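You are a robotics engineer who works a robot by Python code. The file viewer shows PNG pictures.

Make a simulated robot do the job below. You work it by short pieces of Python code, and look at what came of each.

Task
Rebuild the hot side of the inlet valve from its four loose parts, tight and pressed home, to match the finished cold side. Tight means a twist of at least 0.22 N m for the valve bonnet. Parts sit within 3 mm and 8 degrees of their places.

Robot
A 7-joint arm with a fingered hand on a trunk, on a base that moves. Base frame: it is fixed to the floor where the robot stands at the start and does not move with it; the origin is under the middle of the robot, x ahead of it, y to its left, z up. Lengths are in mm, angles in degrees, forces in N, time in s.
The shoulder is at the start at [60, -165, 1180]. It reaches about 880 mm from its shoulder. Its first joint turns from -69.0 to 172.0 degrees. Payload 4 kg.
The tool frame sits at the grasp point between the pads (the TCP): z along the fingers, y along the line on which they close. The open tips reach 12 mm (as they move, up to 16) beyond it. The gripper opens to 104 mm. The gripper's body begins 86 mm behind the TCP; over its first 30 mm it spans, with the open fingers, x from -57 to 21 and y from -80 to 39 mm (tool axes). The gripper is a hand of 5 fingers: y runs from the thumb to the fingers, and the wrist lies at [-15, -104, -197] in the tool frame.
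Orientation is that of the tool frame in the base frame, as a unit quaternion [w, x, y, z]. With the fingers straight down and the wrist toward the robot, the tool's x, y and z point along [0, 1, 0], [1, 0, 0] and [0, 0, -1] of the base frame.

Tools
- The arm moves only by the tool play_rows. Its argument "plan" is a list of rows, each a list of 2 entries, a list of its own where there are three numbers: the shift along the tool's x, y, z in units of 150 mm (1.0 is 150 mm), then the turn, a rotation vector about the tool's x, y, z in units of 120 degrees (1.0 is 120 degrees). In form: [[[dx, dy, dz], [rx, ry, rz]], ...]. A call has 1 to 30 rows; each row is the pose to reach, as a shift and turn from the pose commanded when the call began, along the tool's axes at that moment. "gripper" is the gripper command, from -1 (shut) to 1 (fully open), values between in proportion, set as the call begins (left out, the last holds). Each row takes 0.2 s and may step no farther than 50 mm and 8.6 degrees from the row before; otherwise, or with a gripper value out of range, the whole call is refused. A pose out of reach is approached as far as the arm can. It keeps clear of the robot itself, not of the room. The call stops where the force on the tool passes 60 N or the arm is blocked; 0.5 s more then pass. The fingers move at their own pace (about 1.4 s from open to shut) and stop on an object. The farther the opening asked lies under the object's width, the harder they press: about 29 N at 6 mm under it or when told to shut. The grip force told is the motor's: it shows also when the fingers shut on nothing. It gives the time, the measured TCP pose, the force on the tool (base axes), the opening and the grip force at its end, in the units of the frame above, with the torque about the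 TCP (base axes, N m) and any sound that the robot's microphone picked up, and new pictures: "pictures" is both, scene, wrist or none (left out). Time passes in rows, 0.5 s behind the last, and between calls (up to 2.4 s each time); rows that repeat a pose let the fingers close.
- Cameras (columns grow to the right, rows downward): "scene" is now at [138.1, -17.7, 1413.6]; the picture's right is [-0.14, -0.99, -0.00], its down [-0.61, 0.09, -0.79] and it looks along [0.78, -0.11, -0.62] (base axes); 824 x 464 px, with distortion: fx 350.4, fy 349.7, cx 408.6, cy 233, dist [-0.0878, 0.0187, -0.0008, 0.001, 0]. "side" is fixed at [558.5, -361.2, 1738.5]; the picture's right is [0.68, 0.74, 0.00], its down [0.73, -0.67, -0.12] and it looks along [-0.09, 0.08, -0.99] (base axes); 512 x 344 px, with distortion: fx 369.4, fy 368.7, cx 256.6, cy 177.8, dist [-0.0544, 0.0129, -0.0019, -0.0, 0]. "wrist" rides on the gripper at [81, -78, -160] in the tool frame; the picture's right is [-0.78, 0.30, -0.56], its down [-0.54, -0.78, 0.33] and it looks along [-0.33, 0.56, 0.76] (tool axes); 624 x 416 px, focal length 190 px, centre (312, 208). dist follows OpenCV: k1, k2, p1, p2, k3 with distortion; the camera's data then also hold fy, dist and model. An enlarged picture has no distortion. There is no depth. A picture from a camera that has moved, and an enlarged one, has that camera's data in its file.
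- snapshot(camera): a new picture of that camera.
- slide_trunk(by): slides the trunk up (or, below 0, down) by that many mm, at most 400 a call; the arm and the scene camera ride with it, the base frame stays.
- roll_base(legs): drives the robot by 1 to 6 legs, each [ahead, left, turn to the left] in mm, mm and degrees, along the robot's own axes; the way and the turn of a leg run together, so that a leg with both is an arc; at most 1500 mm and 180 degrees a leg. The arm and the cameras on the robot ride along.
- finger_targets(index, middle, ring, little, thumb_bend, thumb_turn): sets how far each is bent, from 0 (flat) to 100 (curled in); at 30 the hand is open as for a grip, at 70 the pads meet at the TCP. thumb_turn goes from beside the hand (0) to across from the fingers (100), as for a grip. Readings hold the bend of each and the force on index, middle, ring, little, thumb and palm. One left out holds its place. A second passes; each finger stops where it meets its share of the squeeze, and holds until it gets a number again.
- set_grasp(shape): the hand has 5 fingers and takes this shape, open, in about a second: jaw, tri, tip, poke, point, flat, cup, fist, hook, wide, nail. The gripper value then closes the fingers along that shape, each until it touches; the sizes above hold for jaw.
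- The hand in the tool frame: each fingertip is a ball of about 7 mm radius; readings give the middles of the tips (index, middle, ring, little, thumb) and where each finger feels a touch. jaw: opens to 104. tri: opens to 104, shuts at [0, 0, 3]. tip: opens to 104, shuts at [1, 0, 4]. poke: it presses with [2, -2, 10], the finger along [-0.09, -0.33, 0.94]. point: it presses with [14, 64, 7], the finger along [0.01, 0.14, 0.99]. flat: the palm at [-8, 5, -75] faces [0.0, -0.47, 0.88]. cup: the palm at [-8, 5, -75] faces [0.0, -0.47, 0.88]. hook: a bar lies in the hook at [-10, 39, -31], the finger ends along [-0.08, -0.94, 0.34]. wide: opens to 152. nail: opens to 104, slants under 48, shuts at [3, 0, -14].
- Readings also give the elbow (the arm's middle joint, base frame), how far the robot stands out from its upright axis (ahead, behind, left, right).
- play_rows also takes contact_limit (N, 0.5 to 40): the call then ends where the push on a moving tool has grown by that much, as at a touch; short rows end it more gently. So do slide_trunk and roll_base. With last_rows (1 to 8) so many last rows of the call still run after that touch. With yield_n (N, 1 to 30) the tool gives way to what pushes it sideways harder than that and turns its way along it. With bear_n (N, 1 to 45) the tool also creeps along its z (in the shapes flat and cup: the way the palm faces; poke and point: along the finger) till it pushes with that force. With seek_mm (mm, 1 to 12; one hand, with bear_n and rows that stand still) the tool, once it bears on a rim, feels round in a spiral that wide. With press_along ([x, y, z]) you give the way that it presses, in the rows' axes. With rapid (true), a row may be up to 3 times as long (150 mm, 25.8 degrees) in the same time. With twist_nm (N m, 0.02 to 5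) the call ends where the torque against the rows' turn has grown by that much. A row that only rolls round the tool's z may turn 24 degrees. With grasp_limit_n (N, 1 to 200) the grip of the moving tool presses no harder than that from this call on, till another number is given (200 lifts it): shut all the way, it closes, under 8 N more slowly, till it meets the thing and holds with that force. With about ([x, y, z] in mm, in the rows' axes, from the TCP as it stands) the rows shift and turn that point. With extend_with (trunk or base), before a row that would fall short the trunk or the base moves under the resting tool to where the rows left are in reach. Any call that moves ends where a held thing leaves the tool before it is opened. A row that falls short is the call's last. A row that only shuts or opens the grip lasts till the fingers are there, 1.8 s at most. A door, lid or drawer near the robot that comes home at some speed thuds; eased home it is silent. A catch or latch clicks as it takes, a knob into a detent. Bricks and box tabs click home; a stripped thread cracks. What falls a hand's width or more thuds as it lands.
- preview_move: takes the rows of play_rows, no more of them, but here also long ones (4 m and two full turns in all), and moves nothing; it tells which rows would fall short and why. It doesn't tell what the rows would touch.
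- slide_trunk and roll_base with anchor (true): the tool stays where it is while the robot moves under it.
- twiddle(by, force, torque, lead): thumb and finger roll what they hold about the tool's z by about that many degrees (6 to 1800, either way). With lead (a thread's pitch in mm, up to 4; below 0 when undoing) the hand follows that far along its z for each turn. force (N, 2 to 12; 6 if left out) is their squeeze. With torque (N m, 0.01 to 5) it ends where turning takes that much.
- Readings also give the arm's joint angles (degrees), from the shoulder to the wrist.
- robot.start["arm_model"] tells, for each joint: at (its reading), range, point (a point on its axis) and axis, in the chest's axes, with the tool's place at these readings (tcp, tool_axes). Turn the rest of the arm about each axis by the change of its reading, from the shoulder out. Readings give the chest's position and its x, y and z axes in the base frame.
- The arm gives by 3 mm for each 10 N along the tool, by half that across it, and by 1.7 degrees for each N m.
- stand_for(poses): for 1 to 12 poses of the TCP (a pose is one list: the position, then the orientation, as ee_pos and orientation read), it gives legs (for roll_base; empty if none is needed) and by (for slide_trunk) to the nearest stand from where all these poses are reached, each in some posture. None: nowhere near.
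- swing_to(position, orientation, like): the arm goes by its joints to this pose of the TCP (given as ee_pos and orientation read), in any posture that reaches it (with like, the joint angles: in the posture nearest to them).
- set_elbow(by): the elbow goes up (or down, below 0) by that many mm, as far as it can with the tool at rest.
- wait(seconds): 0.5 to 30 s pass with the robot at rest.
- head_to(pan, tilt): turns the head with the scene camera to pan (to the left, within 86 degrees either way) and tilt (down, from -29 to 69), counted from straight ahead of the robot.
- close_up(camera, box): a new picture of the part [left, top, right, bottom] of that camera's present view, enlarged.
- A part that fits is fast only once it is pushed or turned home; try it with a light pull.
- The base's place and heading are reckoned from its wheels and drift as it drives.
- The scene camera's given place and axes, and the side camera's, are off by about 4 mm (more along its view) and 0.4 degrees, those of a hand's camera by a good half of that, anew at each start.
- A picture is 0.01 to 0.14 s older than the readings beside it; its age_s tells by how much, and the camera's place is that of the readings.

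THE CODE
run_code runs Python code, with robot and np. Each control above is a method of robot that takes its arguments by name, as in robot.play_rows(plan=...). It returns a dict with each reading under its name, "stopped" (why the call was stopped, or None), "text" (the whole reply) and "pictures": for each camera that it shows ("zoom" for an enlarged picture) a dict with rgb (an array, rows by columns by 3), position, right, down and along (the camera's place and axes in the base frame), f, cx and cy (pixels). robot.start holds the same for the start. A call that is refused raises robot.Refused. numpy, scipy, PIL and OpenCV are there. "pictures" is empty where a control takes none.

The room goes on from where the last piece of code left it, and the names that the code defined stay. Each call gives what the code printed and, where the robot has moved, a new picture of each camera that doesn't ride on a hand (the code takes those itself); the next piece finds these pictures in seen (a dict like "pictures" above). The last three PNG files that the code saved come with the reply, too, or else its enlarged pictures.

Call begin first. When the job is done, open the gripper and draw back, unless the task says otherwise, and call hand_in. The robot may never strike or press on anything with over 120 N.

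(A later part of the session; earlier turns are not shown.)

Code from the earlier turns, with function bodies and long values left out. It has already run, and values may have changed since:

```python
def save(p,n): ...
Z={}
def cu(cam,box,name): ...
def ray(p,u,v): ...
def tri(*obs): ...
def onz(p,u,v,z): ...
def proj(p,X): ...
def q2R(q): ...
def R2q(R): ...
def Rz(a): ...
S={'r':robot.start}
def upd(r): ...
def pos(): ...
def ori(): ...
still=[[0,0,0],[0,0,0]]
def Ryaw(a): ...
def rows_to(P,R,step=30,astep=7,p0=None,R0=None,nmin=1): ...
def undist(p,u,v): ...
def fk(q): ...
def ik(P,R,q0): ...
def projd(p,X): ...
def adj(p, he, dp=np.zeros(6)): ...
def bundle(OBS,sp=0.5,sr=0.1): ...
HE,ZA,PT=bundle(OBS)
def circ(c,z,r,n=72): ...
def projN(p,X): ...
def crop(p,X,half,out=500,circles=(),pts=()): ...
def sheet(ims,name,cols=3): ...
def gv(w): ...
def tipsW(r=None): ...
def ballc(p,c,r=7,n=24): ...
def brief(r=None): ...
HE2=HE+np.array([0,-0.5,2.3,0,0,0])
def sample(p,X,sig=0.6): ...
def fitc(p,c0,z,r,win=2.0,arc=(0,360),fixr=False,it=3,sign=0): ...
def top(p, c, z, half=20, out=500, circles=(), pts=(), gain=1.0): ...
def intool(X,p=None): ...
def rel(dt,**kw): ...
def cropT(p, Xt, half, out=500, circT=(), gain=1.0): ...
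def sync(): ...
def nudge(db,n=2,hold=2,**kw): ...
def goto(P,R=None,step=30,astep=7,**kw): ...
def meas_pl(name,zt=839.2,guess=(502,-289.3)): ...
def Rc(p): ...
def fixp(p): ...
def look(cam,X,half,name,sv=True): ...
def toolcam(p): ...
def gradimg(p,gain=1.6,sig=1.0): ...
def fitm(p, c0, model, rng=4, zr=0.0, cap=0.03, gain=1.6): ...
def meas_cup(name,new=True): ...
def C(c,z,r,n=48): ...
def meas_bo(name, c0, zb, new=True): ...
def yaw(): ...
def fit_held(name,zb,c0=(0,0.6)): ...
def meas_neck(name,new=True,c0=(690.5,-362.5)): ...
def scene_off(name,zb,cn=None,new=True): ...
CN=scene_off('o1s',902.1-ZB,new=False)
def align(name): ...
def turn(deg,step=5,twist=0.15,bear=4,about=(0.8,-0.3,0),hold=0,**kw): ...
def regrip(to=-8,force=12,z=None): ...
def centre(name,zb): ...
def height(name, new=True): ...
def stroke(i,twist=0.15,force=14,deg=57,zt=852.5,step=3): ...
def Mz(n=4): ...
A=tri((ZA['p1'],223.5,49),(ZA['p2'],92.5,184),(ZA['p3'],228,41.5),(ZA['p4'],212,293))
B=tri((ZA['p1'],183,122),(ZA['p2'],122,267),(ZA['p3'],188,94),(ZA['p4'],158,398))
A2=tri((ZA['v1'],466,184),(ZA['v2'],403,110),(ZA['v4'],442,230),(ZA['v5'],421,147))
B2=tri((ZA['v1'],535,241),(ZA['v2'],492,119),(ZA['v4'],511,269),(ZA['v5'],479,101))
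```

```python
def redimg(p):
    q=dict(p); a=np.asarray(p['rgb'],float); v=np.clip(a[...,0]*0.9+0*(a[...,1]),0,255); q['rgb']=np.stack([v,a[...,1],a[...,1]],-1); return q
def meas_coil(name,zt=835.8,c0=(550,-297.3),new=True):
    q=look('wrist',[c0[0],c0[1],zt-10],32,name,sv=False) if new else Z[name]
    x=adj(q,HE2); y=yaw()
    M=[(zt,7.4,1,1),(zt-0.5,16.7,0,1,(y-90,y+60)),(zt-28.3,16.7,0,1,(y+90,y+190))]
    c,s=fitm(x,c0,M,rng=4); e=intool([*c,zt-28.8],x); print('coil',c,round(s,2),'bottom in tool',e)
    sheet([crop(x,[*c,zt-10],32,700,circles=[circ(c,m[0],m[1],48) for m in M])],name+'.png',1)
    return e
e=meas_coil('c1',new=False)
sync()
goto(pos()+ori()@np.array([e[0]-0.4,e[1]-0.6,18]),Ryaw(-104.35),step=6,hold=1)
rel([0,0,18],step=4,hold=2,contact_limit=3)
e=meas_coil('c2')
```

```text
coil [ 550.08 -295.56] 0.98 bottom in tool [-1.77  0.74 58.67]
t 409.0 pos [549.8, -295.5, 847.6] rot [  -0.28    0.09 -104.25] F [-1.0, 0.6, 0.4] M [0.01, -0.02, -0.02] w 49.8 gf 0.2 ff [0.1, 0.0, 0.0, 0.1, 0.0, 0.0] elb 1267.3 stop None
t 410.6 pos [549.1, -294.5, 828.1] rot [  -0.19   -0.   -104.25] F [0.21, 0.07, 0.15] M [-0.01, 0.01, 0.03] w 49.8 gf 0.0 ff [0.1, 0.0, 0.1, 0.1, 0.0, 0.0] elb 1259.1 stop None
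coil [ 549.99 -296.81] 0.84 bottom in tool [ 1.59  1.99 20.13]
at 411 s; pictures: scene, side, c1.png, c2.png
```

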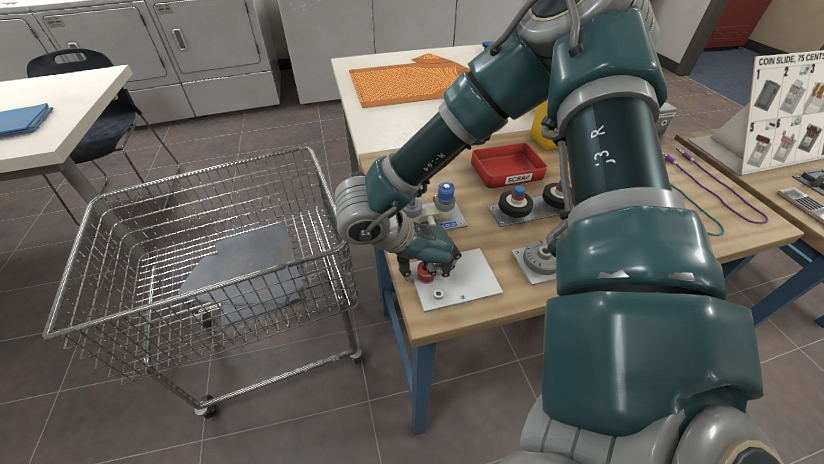

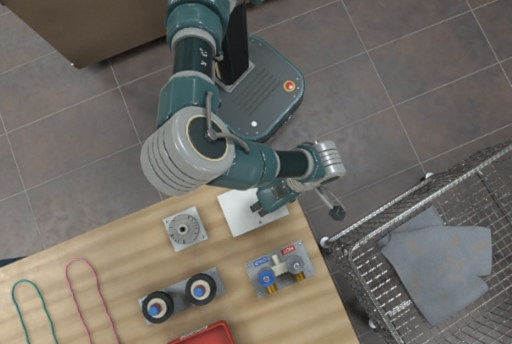

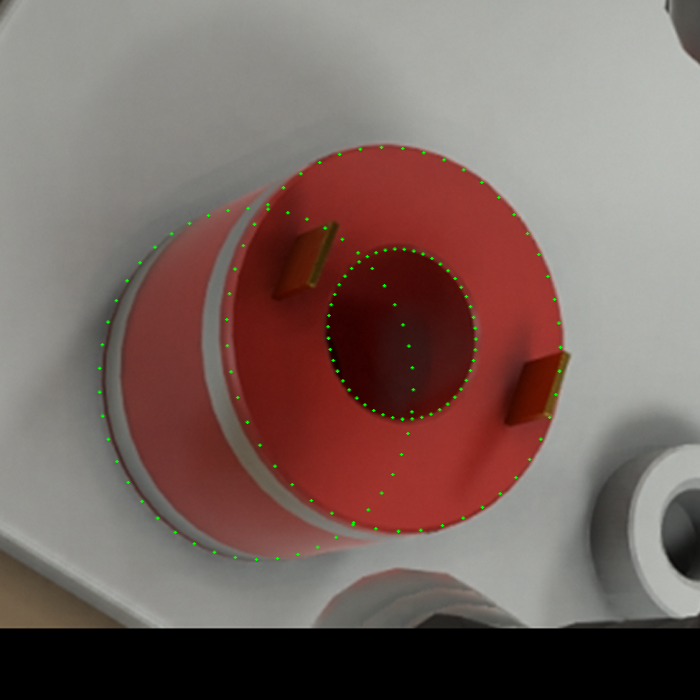

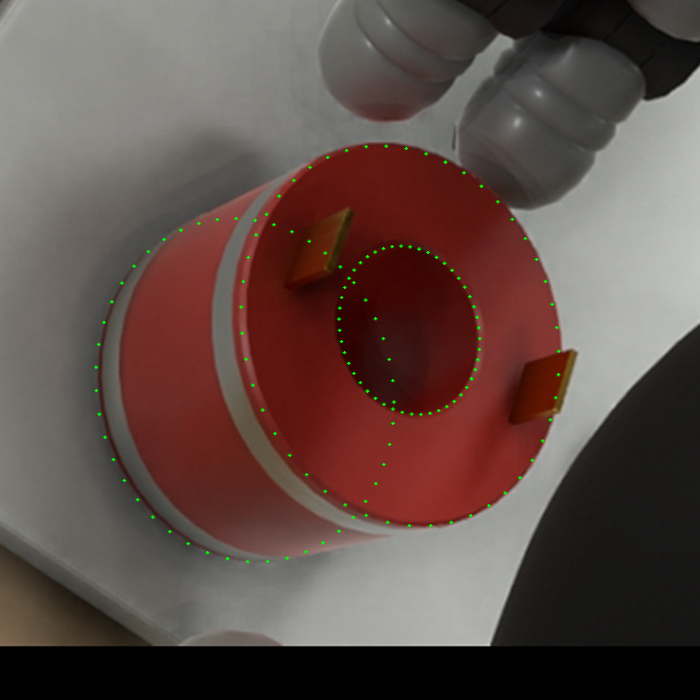

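```python
rel([1.0,1.1,-1.5],hold=2)
e=meas_coil('c3')
r=upd(robot.play_rows(plan=[still]*8,gripper=-1,grasp_limit_n=15)); brief(); print(r['fingertips'],r.get('touch'))
e=meas_coil('c4'); ZC=(e[2]+pos()[2]-807)/2; print('ZC',ZC)
rel([0,0,-30],step=6,hold=2); print(S['r']['fingertips'],S['r'].get('touch'))
q=look('wrist',pos()-[0,0,4],32,'c5',sv=False)
def held_coil(name,v=True):
    t=toolcam(Z[name]); zt=ZC-28.8
    a,s1=fitm(t,(0.6,0.6),[(zt,7.4,1,1),(zt+.5,16.7,0,1,(60,200))],rng=2.5)
    c,s3=fitm(t,a,[(ZC-.5,16.7,0,1,(-100,20))],rng=2)
    print(name,'top',a,round(s1,2),'bottom',c,round(s3,2))
    tabs=[np.array([[a[0]+sx*12.5,a[1]+k,zt-6.7] for k in np.linspace(-3.2,3.2,7)]) for sx in (1,-1)]
    return a,c,crop(t,[0,0,zt+10],32,700,circles=[circ(a,zt,7.4,36),circ(a,zt+.5,16.7,48),circ(c,ZC-.5,16.7,48)]+tabs)
sheet([held_coil(n)[2] for n in ['c4','c5']],'a.png',2)
```

```text
t 411.3 pos [548.1, -295.0, 828.8] rot [  -0.28    0.09 -104.25] F [0.21, -0.22, 0.03] M [-0.01, -0.02, 0.02] w 49.8 gf 0.0 ff [0.0, 0.0, 0.0, 0.0, 0.1, 0.0] elb 1257.5 stop None
coil [ 551.02 -296.25] 0.84 bottom in tool [ 1.62  1.57 21.45]
t 414.1 pos [548.4, -295.2, 829.1] rot [  -0.28    0.09 -104.25] F [0.13, 0.02, 0.19] M [-0.03, 0.0, 0.04] w 25.0 gf 14.9 ff [8.0, 7.0, 0.0, 0.1, 14.5, 0.1] elb 1257.5 stop None
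[[9.0, 18.5, 4.6], [-9.3, 19.1, 4.0], [-25.2, -5.5, -64.7], [-37.2, -5.0, -70.3], [0.8, -22.4, 3.0]] [[7.4, 15.5, 4.3], [-7.2, 14.9, 3.5], None, None, [-0.2, -15.8, 3.4]]
coil [ 551.17 -294.11] 0.8 bottom in tool [ 1.01 -0.65 21.62]
ZC 21.859580496662318
t 415.6 pos [548.3, -296.9, 858.7] rot [  -0.19    0.19 -104.25] F [0.07, 0.25, -0.4] M [-0.01, -0.02, 0.01] w 24.9 gf 14.5 ff [7.8, 7.1, 0.0, 0.1, 14.4, 0.0] elb 1274.1 stop None
[[9.0, 18.5, 4.6], [-9.3, 19.1, 4.0], [-25.2, -5.5, -64.7], [-37.2, -5.0, -70.3], [0.8, -22.4, 3.0]] [[7.3, 15.1, 3.8], [-6.8, 14.0, 3.6], None, None, [0.3, -17.1, 3.8]]
c4 top [ 0.85 -0.5 ] 0.82 bottom [ 0.31 -0.13] 0.91
c5 top [ 1.08 -0.73] 0.73 bottom [ 0.77 -0.48] 0.92
at 416 s; pictures: scene, side, c3.png, c4.png, a.png
```

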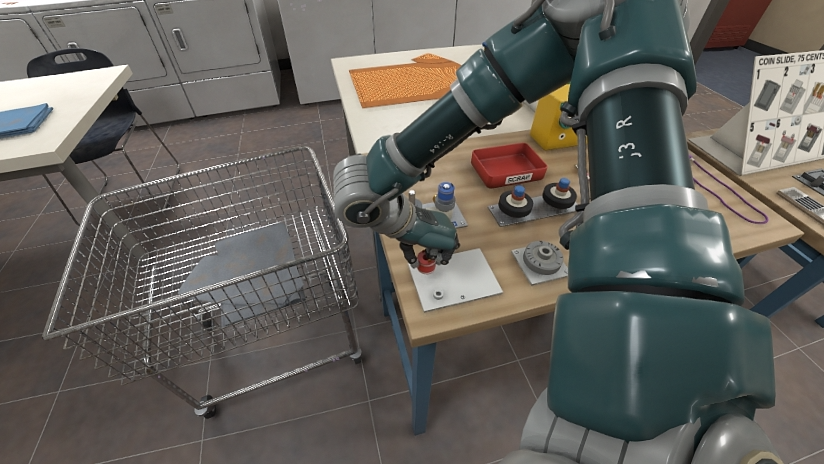

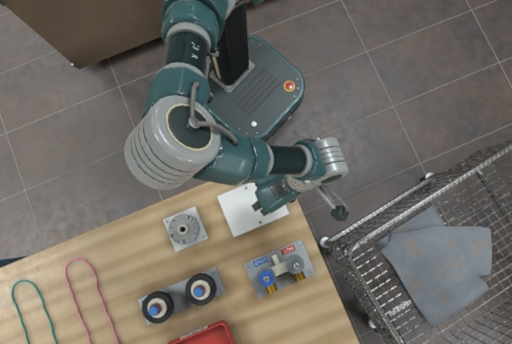

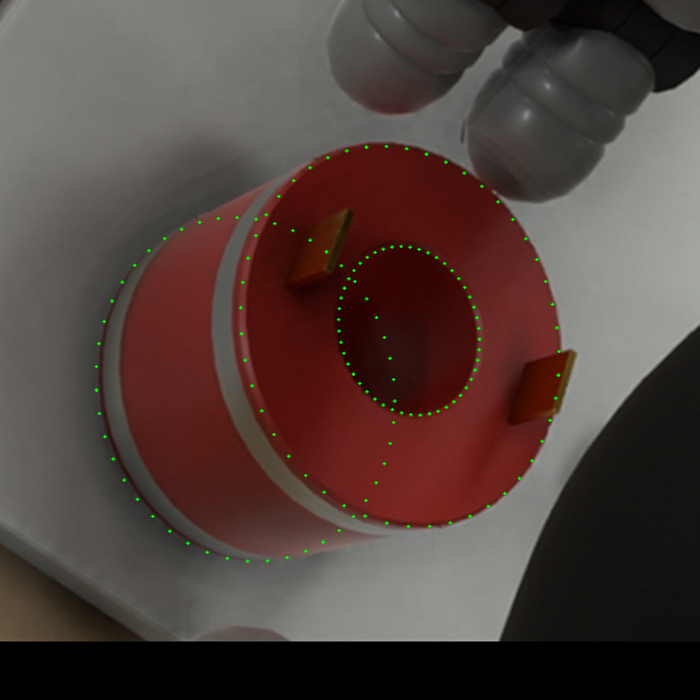

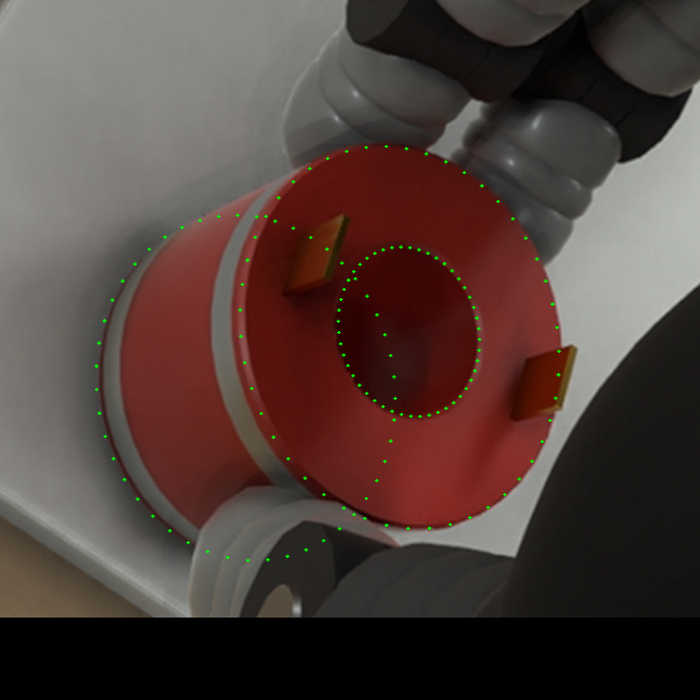

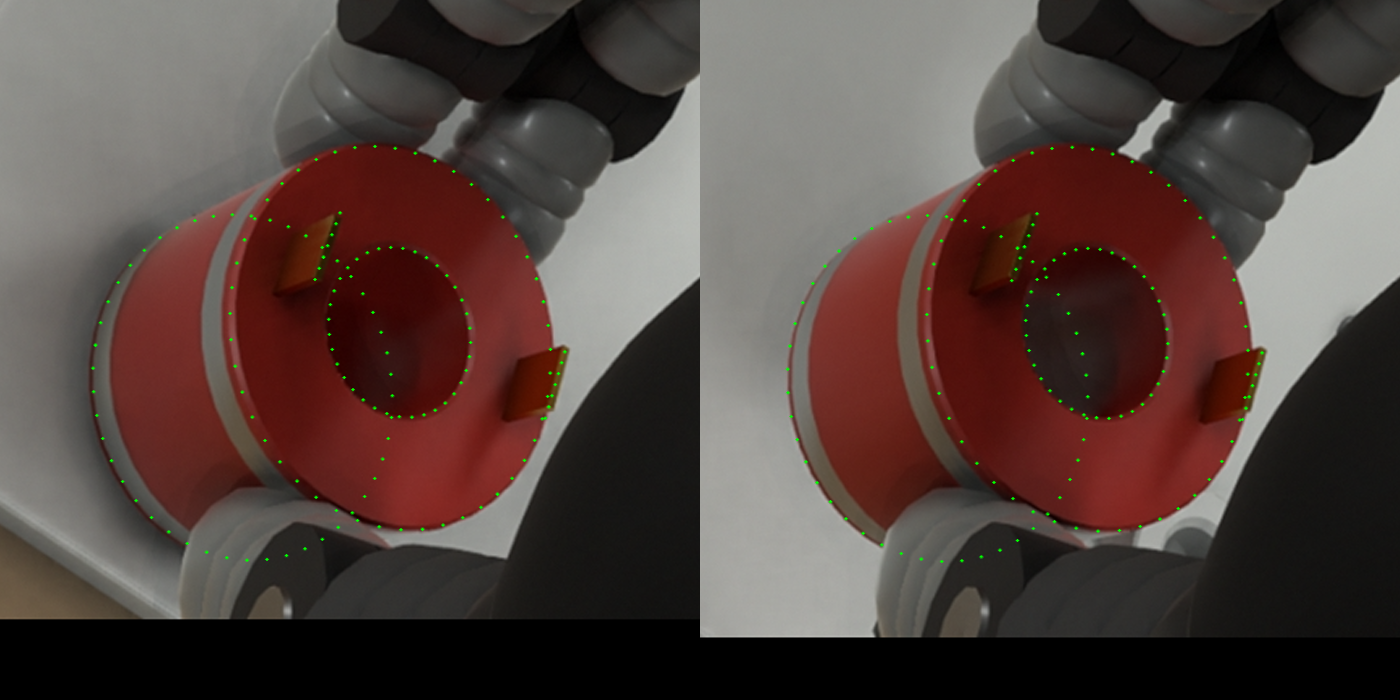

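```python
goto([560,-305,920],Ryaw(-100),step=20)
goto([620,-330,938],Ryaw(-20.4),step=25)
goto([689.5,-364,938],Ryaw(-20.4),step=20)
goto([689.5,-364,922],Ryaw(-20.4),step=6,hold=2)
ZB0=838.0
def align_c(name,new=True):
    y=yaw(); arc=(int(y+75),int(y+200))
    q=look('wrist',[690,-363,(pos()[2]+850)/2],48,name,sv=False) if new else Z[name]
    x=adj(q,HE2); t=toolcam(q)
    M=[(ZB0+17.5,22.1,0,1,arc),(ZB0+20.5,12.1,0,1,arc),(ZB0,22.1,0,1,(y+90,y+190))]
    c,s=fitm(x,(689.8,-363),M,rng=3.5); ct=intool([*c,ZB0+17.5],x)
    b,s2=fitm(t,(0.8,-0.5),[(ZC-.5,16.7,0,1,(-100,20))],rng=1.5)
    a_,s3=fitm(t,(1,-0.7),[(ZC-28.8,7.4,1,1),(ZC-28.3,16.7,0,1,(60,200))],rng=1.5)
    w=ct[:2]-b; print('wrist: bonnet',ct,round(s,2),'coil bottom',b,round(s2,2),'top',a_,'off',w)
    i1=crop(x,[*c,(pos()[2]+845)/2],48,700,circles=[circ(c,m[0],m[1],48) for m in M])
    zc=pos()[2]-ZC
    q=look('scene',[690,-363,(zc+25+850)/2],46,name+'s',sv=False) if new else Z[name+'s']
    M1=[(ZB0+17.5,22.1,0,1,(40,250)),(ZB0+20.5,12.1,0,1,(50,240)),(ZB0,22.1,0,1,(60,230))]
    cn,s1=fitm(q,CN,M1,rng=4)
    M2=[(zc+.3,16.7,0,1,(55,150)),(zc+28.3,16.7,0,1,(0,130))]
    qr=dict(q); A=np.asarray(q['rgb'],float); v=np.clip(128+1.5*(A[...,0]-1.25*A[...,1]),0,255); qr['rgb']=np.stack([v]*3,-1)
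    cb,s=fitm(qr,cn,[(zc+.3,16.7,-1,1,(55,150)),(zc+28.3,16.7,-1,1,(-30,60))],rng=6,gain=1)
    d=np.r_[cn-cb,0]; a=np.array([*cn,847.5])-q['position']; a[2]=0; a/=np.linalg.norm(a); rt=np.array([a[1],-a[0],0])
    sol=np.linalg.solve(np.array([[1,1],(ori().T@rt)[:2]]),[w.sum(),d@rt])
    print('scene',round(s1,2),round(s,2),'right',round(d@rt,2),'along',round(d@a,2),'-> offset in tool',sol)
    i2=crop(q,[*cn,(zc+25+850)/2],46,700,circles=[circ(cn,m[0],m[1],48) for m in M1]+[circ(cb,m[0],m[1],48) for m in M2])
    sheet([i1,i2],name+'.png',2)
    return sol
e=align_c('d1')
```

```text
t 416.7 pos [559.7, -302.9, 917.0] rot [  -0.18    0.37 -100.1 ] F [0.6, 0.6, 0.5] M [0.02, 0.03, 0.03] w 24.9 gf 15.0 ff [8.0, 7.1, 0.1, 0.0, 14.5, 0.1] elb 1297.3 stop None
t 419.5 pos [617.2, -329.3, 936.7] rot [ -0.16   0.16 -20.2 ] F [0.3, 0.9, -1.5] M [-0.01, -0.03, 0.0] w 24.9 gf 15.0 ff [8.0, 7.0, 0.0, 0.1, 14.3, 0.0] elb 1249.4 stop None
t 420.8 pos [690.0, -362.2, 934.8] rot [  0.     0.33 -20.36] F [0.2, -0.5, -0.5] M [-0.01, -0.03, 0.03] w 24.9 gf 15.5 ff [7.9, 7.0, 0.0, 0.1, 14.3, 0.0] elb 1263.1 stop None
t 421.9 pos [688.8, -362.8, 918.9] rot [  0.24   0.08 -20.46] F [-0.38, 0.06, -0.94] M [-0.02, 0.01, 0.01] w 24.9 gf 14.5 ff [7.9, 7.1, 0.1, 0.0, 14.4, 0.0] elb 1260.9 stop None
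wrist: bonnet [ 0.37  1.41 62.81] 0.81 coil bottom [ 0.62 -0.7 ] 0.67 top [ 0.98 -0.64] off [-0.25  2.11]
scene 0.71 0.99 right 0.63 along -0.75 -> offset in tool [-1.57  3.42]
at 422 s; pictures: scene, side, d1.png
```

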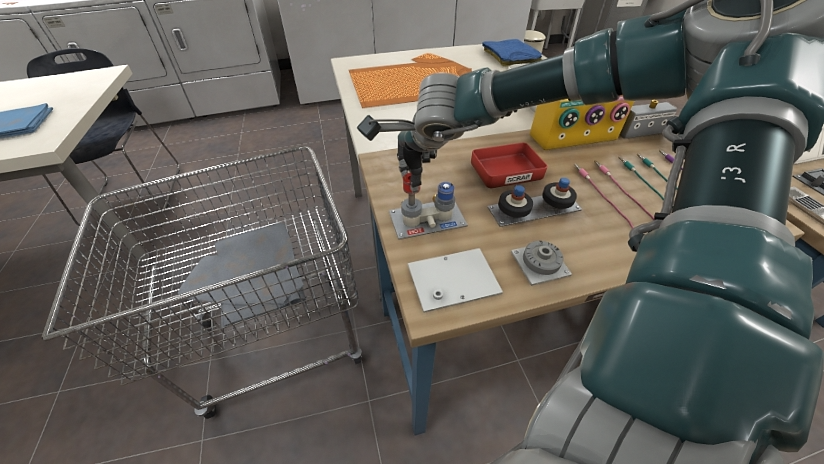

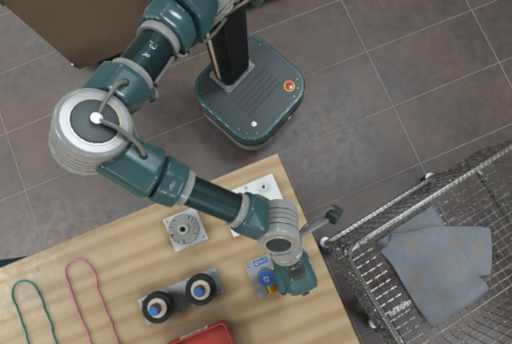

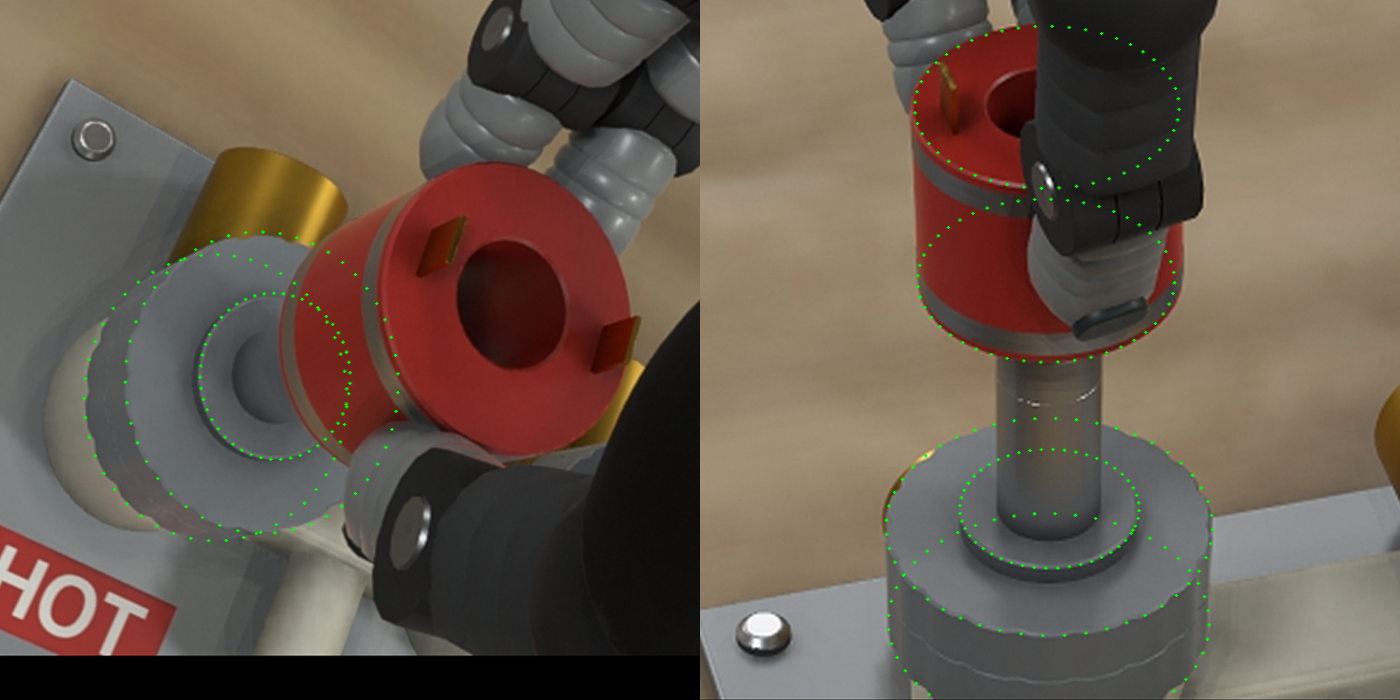

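```python
def scene_c(name):
    zc=pos()[2]-ZC; q=Z[name]
    M1=[(ZB0+17.5,22.3,0,1,(40,250)),(ZB0+20.5,12.1,0,1,(50,240)),(ZB0,22.3,0,1,(60,230))]
    cn,s1=fitm(q,CN,M1,rng=4)
    qr=dict(q); A=np.asarray(q['rgb'],float); v=np.clip(128+1.5*(A[...,0]-1.25*A[...,1]),0,255); qr['rgb']=np.stack([v]*3,-1)
    cb,s=fitm(qr,cn,[(zc+.3,17.1,-1,1,(55,235)),(zc+7,17.1,-1,2,(50,65)),(zc+7,17.1,-1,2,(228,243))],rng=6,gain=1)
    d=np.r_[cn-cb,0]; a=np.array([*cn,847.5])-q['position']; a[2]=0; a/=np.linalg.norm(a); rt=np.array([a[1],-a[0],0])
    print('scene2',round(s,2),'right',round(d@rt,2),'along',round(d@a,2))
scene_c('d1s')
rel([-0.6,2.1,3],step=2,hold=2)
e=align_c('d2'); scene_c('d2s')
```

```text
scene2 0.98 right -0.07 along -0.65
t 423.0 pos [688.7, -363.3, 915.9] rot [  0.24   0.08 -20.46] F [0.08, 0.12, -0.53] M [-0.02, 0.01, -0.03] w 24.9 gf 14.3 ff [7.8, 7.1, 0.0, 0.0, 14.3, 0.0] elb 1258.6 stop None
wrist: bonnet [ 0.82  0.65 60.08] 0.82 coil bottom [-0.88  1.03] 0.68 top [ 1.01 -0.64] off [ 1.7  -0.37]
scene 0.72 0.99 right 0.33 along -2.01 -> offset in tool [-0.95  2.27]
scene2 0.98 right -0.26 along -1.79
at 423 s; pictures: scene, side, d2.png
```

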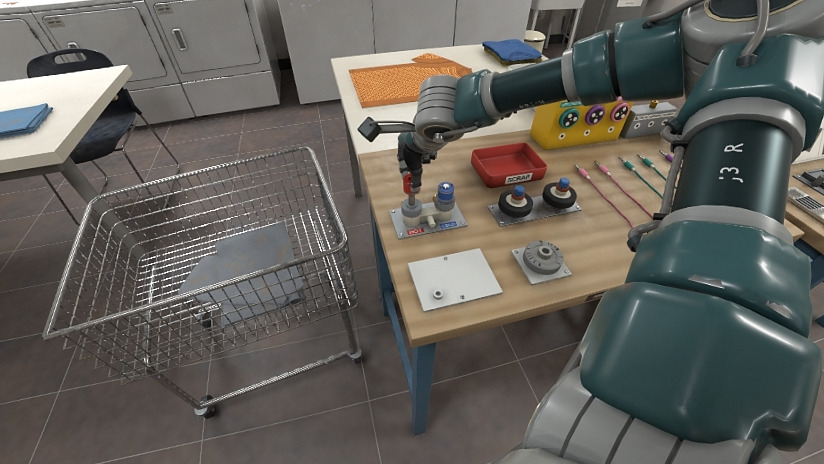

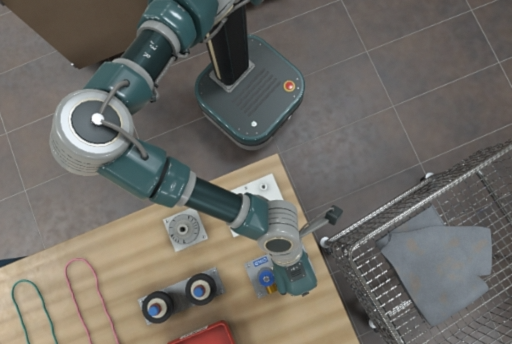

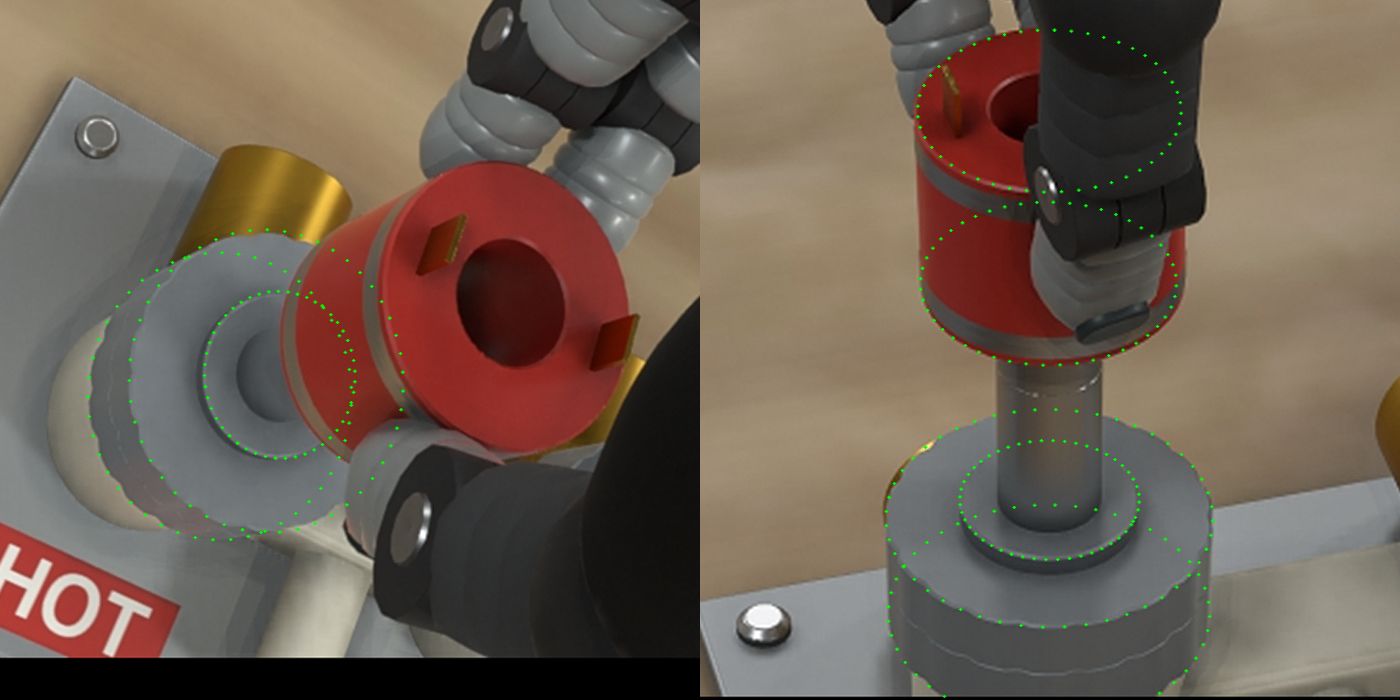

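```python
rel([-0.1,1.5,1.5],step=2,hold=2)
e=align_c('d3'); scene_c('d3s')
```

```text
t 423.9 pos [690.9, -365.6, 915.7] rot [  0.24   0.08 -20.46] F [0.23, 0.07, -0.67] M [-0.03, -0.01, -0.02] w 24.9 gf 14.8 ff [7.8, 7.1, 0.0, 0.1, 14.3, 0.0] elb 1256.5 stop None
wrist: bonnet [ 1.36 -0.75 59.72] 0.82 coil bottom [ 0.55 -0.74] 0.67 top [ 0.96 -0.64] off [ 0.81 -0.01]
scene 0.72 0.99 right -0.01 along -2.43 -> offset in tool [-0.27  1.07]
scene2 0.99 right -0.78 along -2.35
at 424 s; pictures: scene, side, d3.png
```

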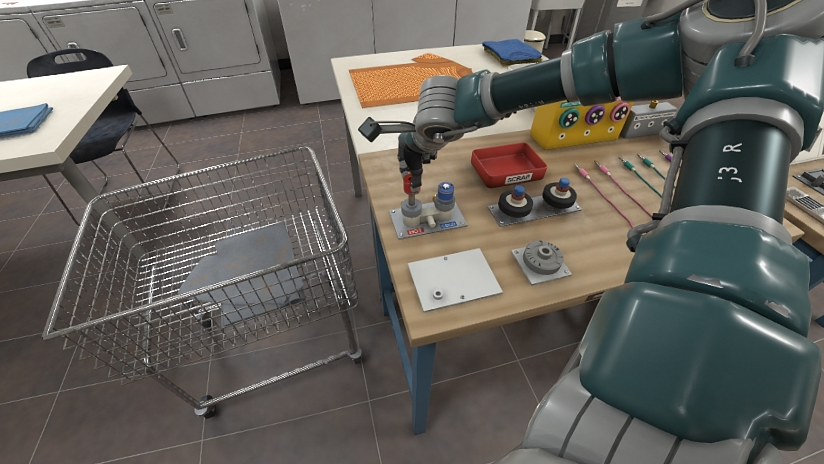

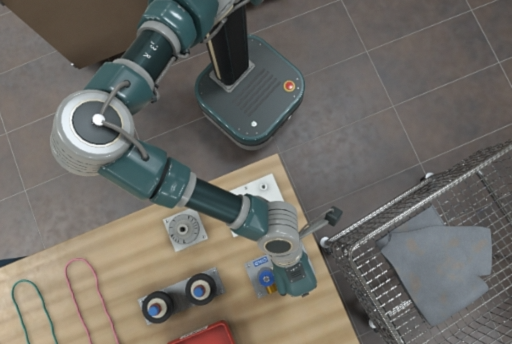

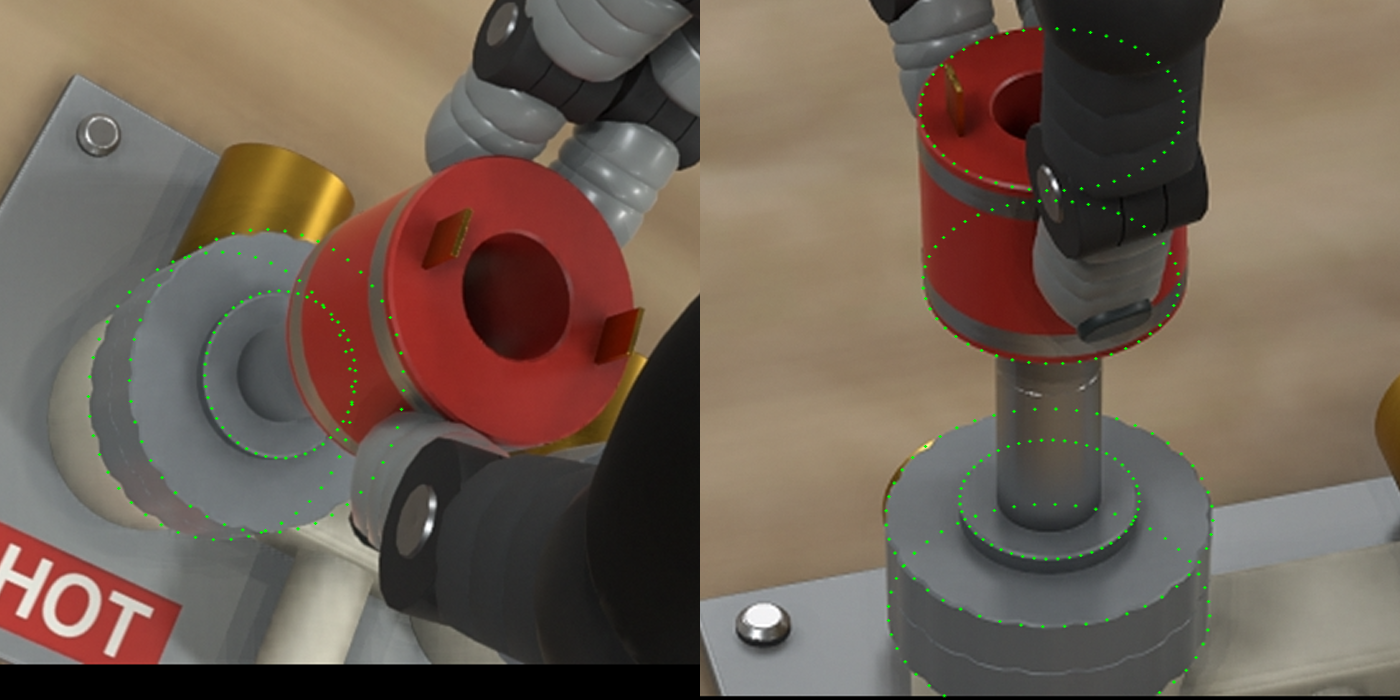

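```python
rel([0.6,0,2],hold=1)
rel([0,0,14],step=1,contact_limit=3)
q=look('scene',[678,-398,875],48,'d4s')
q=look('wrist',[690,-363,875],40,'d4')
```

```text
t 424.4 pos [690.0, -364.3, 913.2] rot [  0.24   0.08 -20.46] F [-0.5, 0.4, -0.3] M [-0.01, -0.01, -0.01] w 24.9 gf 15.0 ff [7.8, 7.1, 0.1, 0.0, 14.3, 0.1] elb 1256.8 stop None
t 427.5 pos [691.3, -364.8, 899.3] rot [  0.24   0.08 -20.46] F [-2.3, 0.9, -0.6] M [0.02, 0.03, 0.0] w 25.3 gf 14.8 ff [7.9, 5.1, 0.2, 0.0, 14.7, 0.0] elb 1251.4 stop None
at 428 s; pictures: scene, side, d4s.png, d4.png
```

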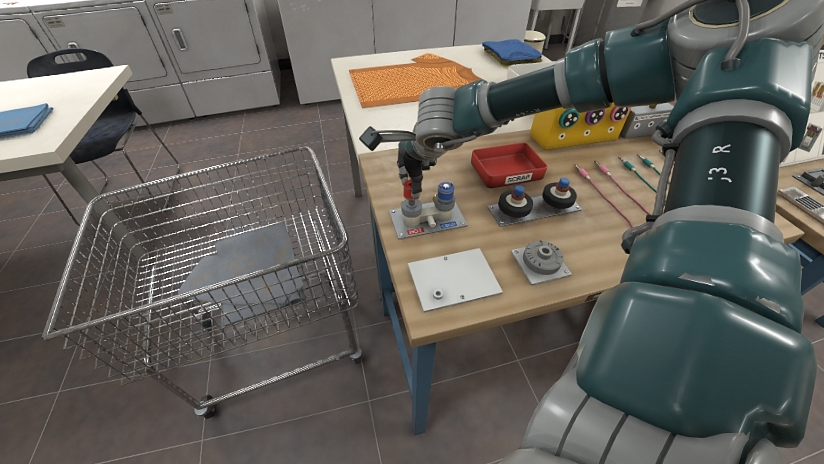

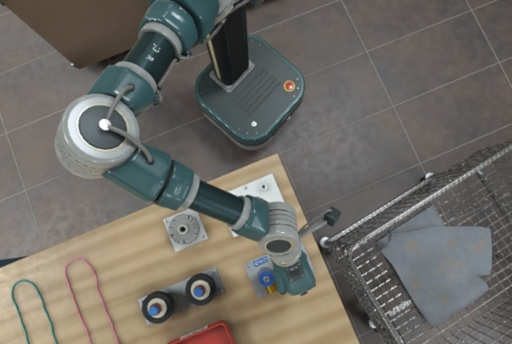

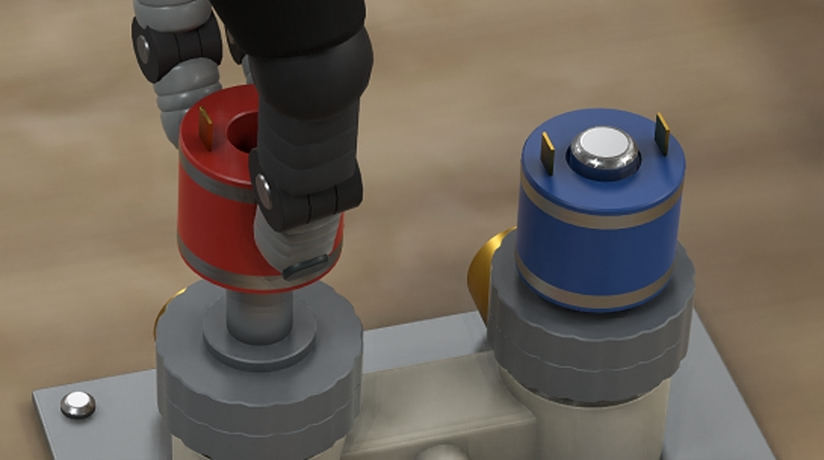

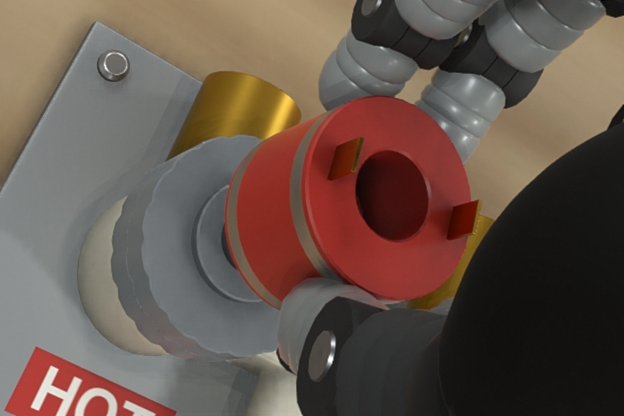

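```python
r=nudge([-0.7,0.2,-1],n=1,hold=2)
rel([0,0,24],step=1,contact_limit=5)
print(S['r']['text'])
q=look('scene',[678,-398,870],48,'d5s')
q=look('wrist',[690,-363,875],40,'d5')
```

```text
t 428.2 pos [691.2, -365.0, 898.8] rot [  0.24   0.08 -20.46] F [-1.29, 1.13, -0.14] M [0.06, -0.02, 0.0] w 25.1 gf 14.3 ff [7.7, 5.0, 0.0, 0.0, 14.2, 0.0] elb 1253.7 stop None
t 433.8 pos [691.7, -364.6, 877.6] rot [  0.     0.   -20.46] F [1.6, -1.6, 0.5] M [-0.06, -0.01, -0.01] w 25.1 gf 15.1 ff [9.2, 7.7, 0.1, 0.1, 14.0, 0.0] elb 1244.5 stop stopped in row 24: the force on the tool changed by as much as was asked; the commanded pose now lies on the row's line, as far along as the tool got
t: 433.8
ee_pos: [691.7, -364.6, 877.6]
orientation: [0.0, 0.821, 0.57, 0.0]
wrist_force: [1.6, -1.6, 0.5]
moment: [-0.06, -0.01, -0.01]
width: 25.1
grasp_force: 15.1
shape: tri
bend: [61.0, 61.0, 100.0, 100.0, 59.0, 100.0]
finger forces: [9.2, 7.7, 0.1, 0.1, 14.0, 0.0]
fingertips: [[9.6, 18.7, 4.3], [-10.0, 18.5, 3.9], [-24.8, -4.1, -64.6], [-37.1, -4.9, -71.3], [-0.2, -22.2, 3.4]]
touch: [[7.2, 13.6, 4.2], [-7.0, 14.7, 4.0], -, -, [-1.5, -16.3, 2.9]]
joint angles: [-38.6, 118.3, 12.2, 103.5, -116.9, 39.0, -102.7]
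elbow: [331.4, -439.2, 1244.5]
joints allow a turn about the tool's z of: [110.0, -20.0]
trunk travel left (down, up): [-623.0, 287.0]
robot x, y, heading: [112.0, 4.9, 5.1]
stands out: [594.0, 240.0, 240.0, 543.0]
chest position: [115.9, 0.6, 1128.8]
chest axes: [[0.9962, 0.0875, -0.0021], [-0.0874, 0.9962, 0.004], [0.0025, -0.0038, 1.0]]
head pan, tilt: [-39.9, 46.0]
heard: snap
stopped in row 24: the force on the tool changed by as much as was asked; the commanded pose now lies on the row's line, as far along as the tool got
at 434 s; pictures: scene, side, d5s.png, d5.png
```

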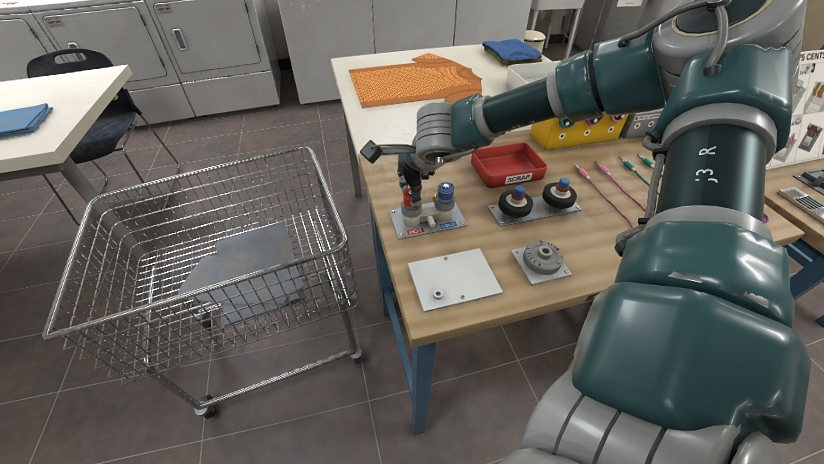

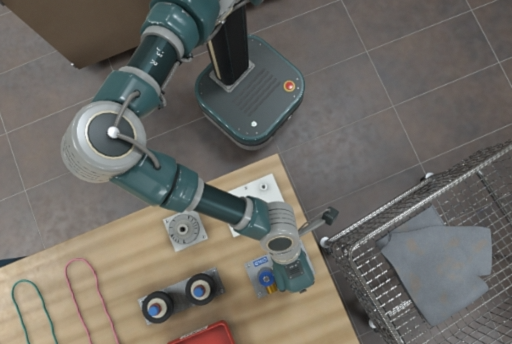

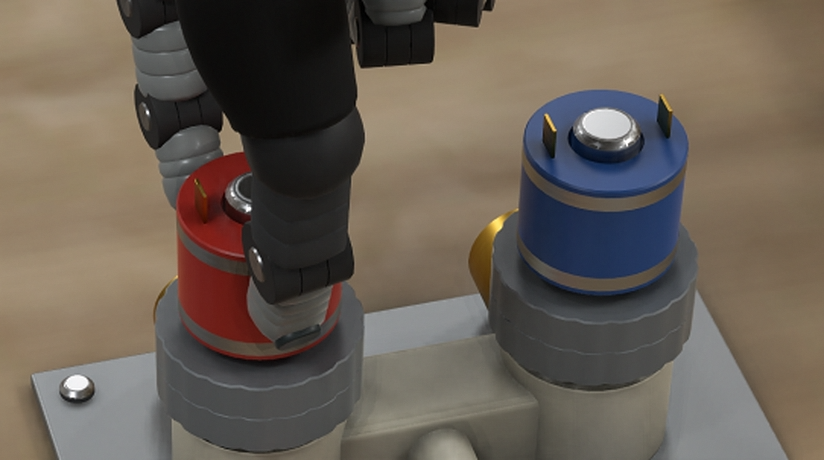

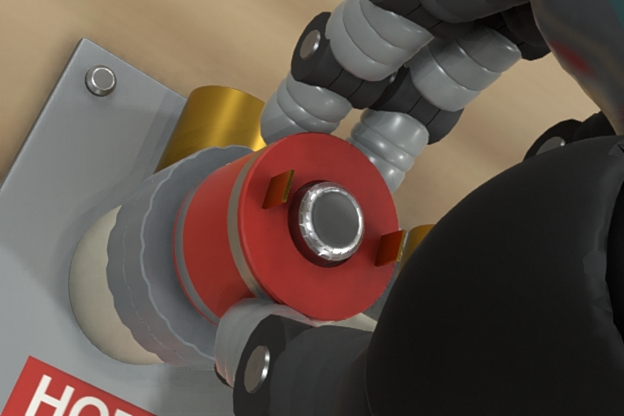

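```python
def heard(r): return [l for l in r['text'].split('\n') if 'heard' in l]
r=rel([0,0,8],step=0.5,contact_limit=12); print(heard(r))
r=upd(robot.wait(seconds=0.5)); brief(); sync()
look('wrist',[690,-363,875],40,'d6',sv=False)
r=rel([0,0,-3],step=0.5,contact_limit=3); print(heard(r))
r=upd(robot.wait(seconds=0.5)); brief(); sync()
look('wrist',[690,-363,875],40,'d7',sv=False)
sheet([crop(adj(Z[n],HE2),[690,-363,875],35,600) for n in ['d6','d7']],'a.png',2)
```

```text
t 437.5 pos [691.5, -364.0, 877.2] rot [  0.24   0.08 -20.46] F [-0.9, -1.6, 3.1] M [-0.01, -0.01, -0.01] w 23.9 gf 15.2 ff [8.7, 7.9, 0.0, 0.1, 14.6, 0.1] elb 1243.2 stop stopped in row 16: the force on the tool changed by as much as was asked; the commanded pose now lies on the row's line, as far along as the tool got
[]
t 438.0 pos [691.4, -364.0, 877.1] rot [  0.16   0.   -20.46] F [0.12, -1.44, 2.77] M [0.02, -0.01, 0.02] w 23.9 gf 15.0 ff [9.0, 8.3, 0.0, 0.0, 14.7, 0.1] elb 1246.0 stop None
t 439.4 pos [690.4, -364.3, 877.8] rot [  0.24   0.08 -20.46] F [1.6, -1.1, -2.3] M [0.0, -0.07, 0.01] w 23.8 gf 14.8 ff [9.3, 8.3, 0.1, 0.1, 14.1, 0.1] elb 1248.3 stop None
[]
t 439.9 pos [690.3, -364.3, 877.8] rot [  0.16   0.16 -20.46] F [1.58, -0.4, -1.82] M [-0.01, -0.03, 0.03] w 23.7 gf 15.2 ff [9.3, 8.2, 0.1, 0.0, 14.1, 0.0] elb 1248.3 stop None
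at 440 s; pictures: scene, side, a.png
```

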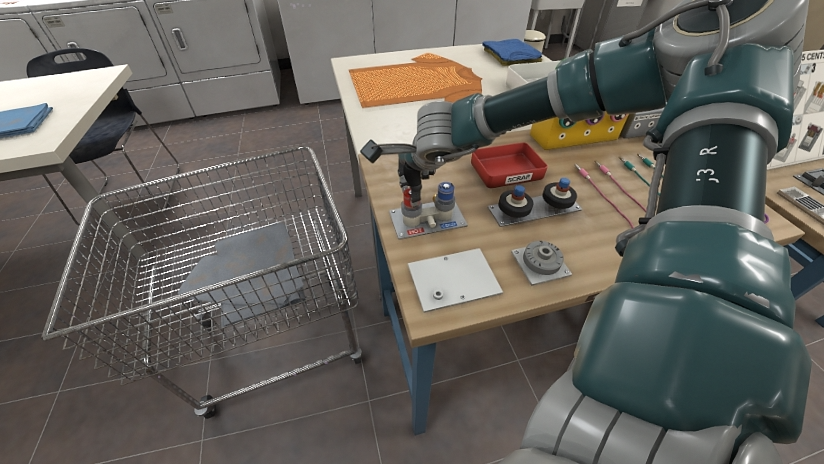

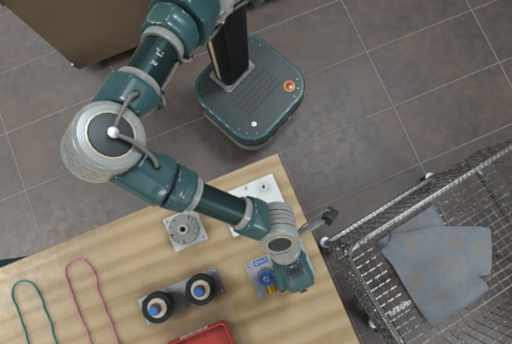

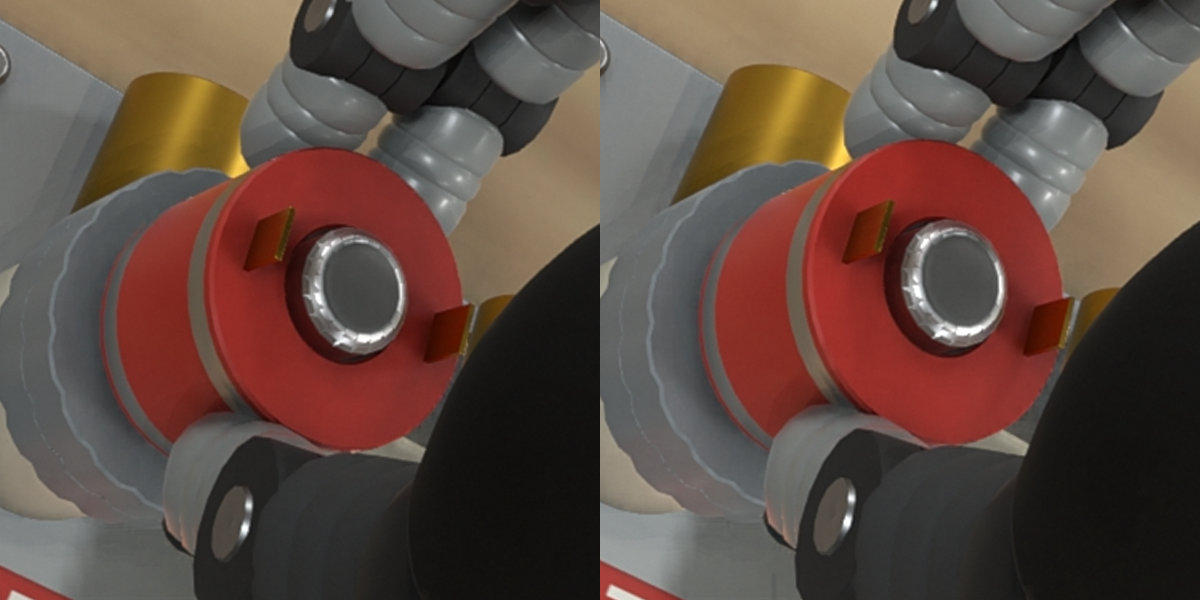

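```python
r=nudge([0,0,-0.8],n=1,hold=1)
r=upd(robot.play_rows(plan=[still]*5,gripper=gv(54))); brief(); sync(); print(heard(r))
rel([0,0,-30],step=6,contact_limit=3)
goto([688,-366,945],Ryaw(-20),step=15)
goto([650,-425,950],Ryaw(-20),hold=2)
look('wrist',[678,-398,870],55,'f1')
goto([580,-440,935],Ryaw(-35),hold=2)
look('wrist',[678,-398,865],55,'f2')
look('scene',[678,-398,860],55,'f2s')
```

```text
t 440.5 pos [690.3, -364.6, 877.8] rot [  0.16   0.16 -20.46] F [1.3, 0.7, -2.4] M [0.0, -0.04, 0.03] w 23.7 gf 15.3 ff [9.4, 7.5, 0.1, 0.0, 14.2, 0.0] elb 1246.7 stop None
t 442.7 pos [690.2, -364.7, 878.2] rot [  0.08   0.24 -20.46] F [0.41, 0.64, -0.46] M [-0.03, 0.01, -0.01] w 54.6 gf 0.1 ff [0.0, 0.0, 0.0, 0.0, 0.1, 0.0] elb 1245.6 stop None
[]
t 444.5 pos [690.2, -365.9, 908.8] rot [  0.08   0.24 -20.46] F [0.3, -0.2, 0.3] M [0.0, 0.0, 0.0] w 54.6 gf 0.0 ff [0.1, 0.0, 0.0, 0.1, 0.0, 0.0] elb 1257.9 stop None
t 445.8 pos [687.8, -364.4, 945.5] rot [ -0.16  -0.16 -20.11] F [0.1, -1.3, -0.4] M [0.03, -0.02, -0.01] w 54.6 gf 0.1 ff [0.1, 0.0, 0.0, 0.0, 0.0, 0.1] elb 1272.2 stop None
t 446.9 pos [651.5, -424.3, 949.9] rot [  0.    -0.16 -19.95] F [-0.34, -0.32, -0.24] M [0.0, -0.02, 0.0] w 54.6 gf 0.0 ff [0.1, 0.0, 0.1, 0.0, 0.0, 0.1] elb 1234.5 stop None
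t 448.1 pos [579.2, -439.3, 936.1] rot [ -0.33  -0.33 -35.08] F [-0.74, 0.06, 0.07] M [-0.01, 0.0, 0.01] w 54.6 gf 0.0 ff [0.0, 0.1, 0.0, 0.0, 0.2, 0.1] elb 1270.2 stop None
at 448 s; pictures: scene, side, f1.png, f2.png, f2s.png
```

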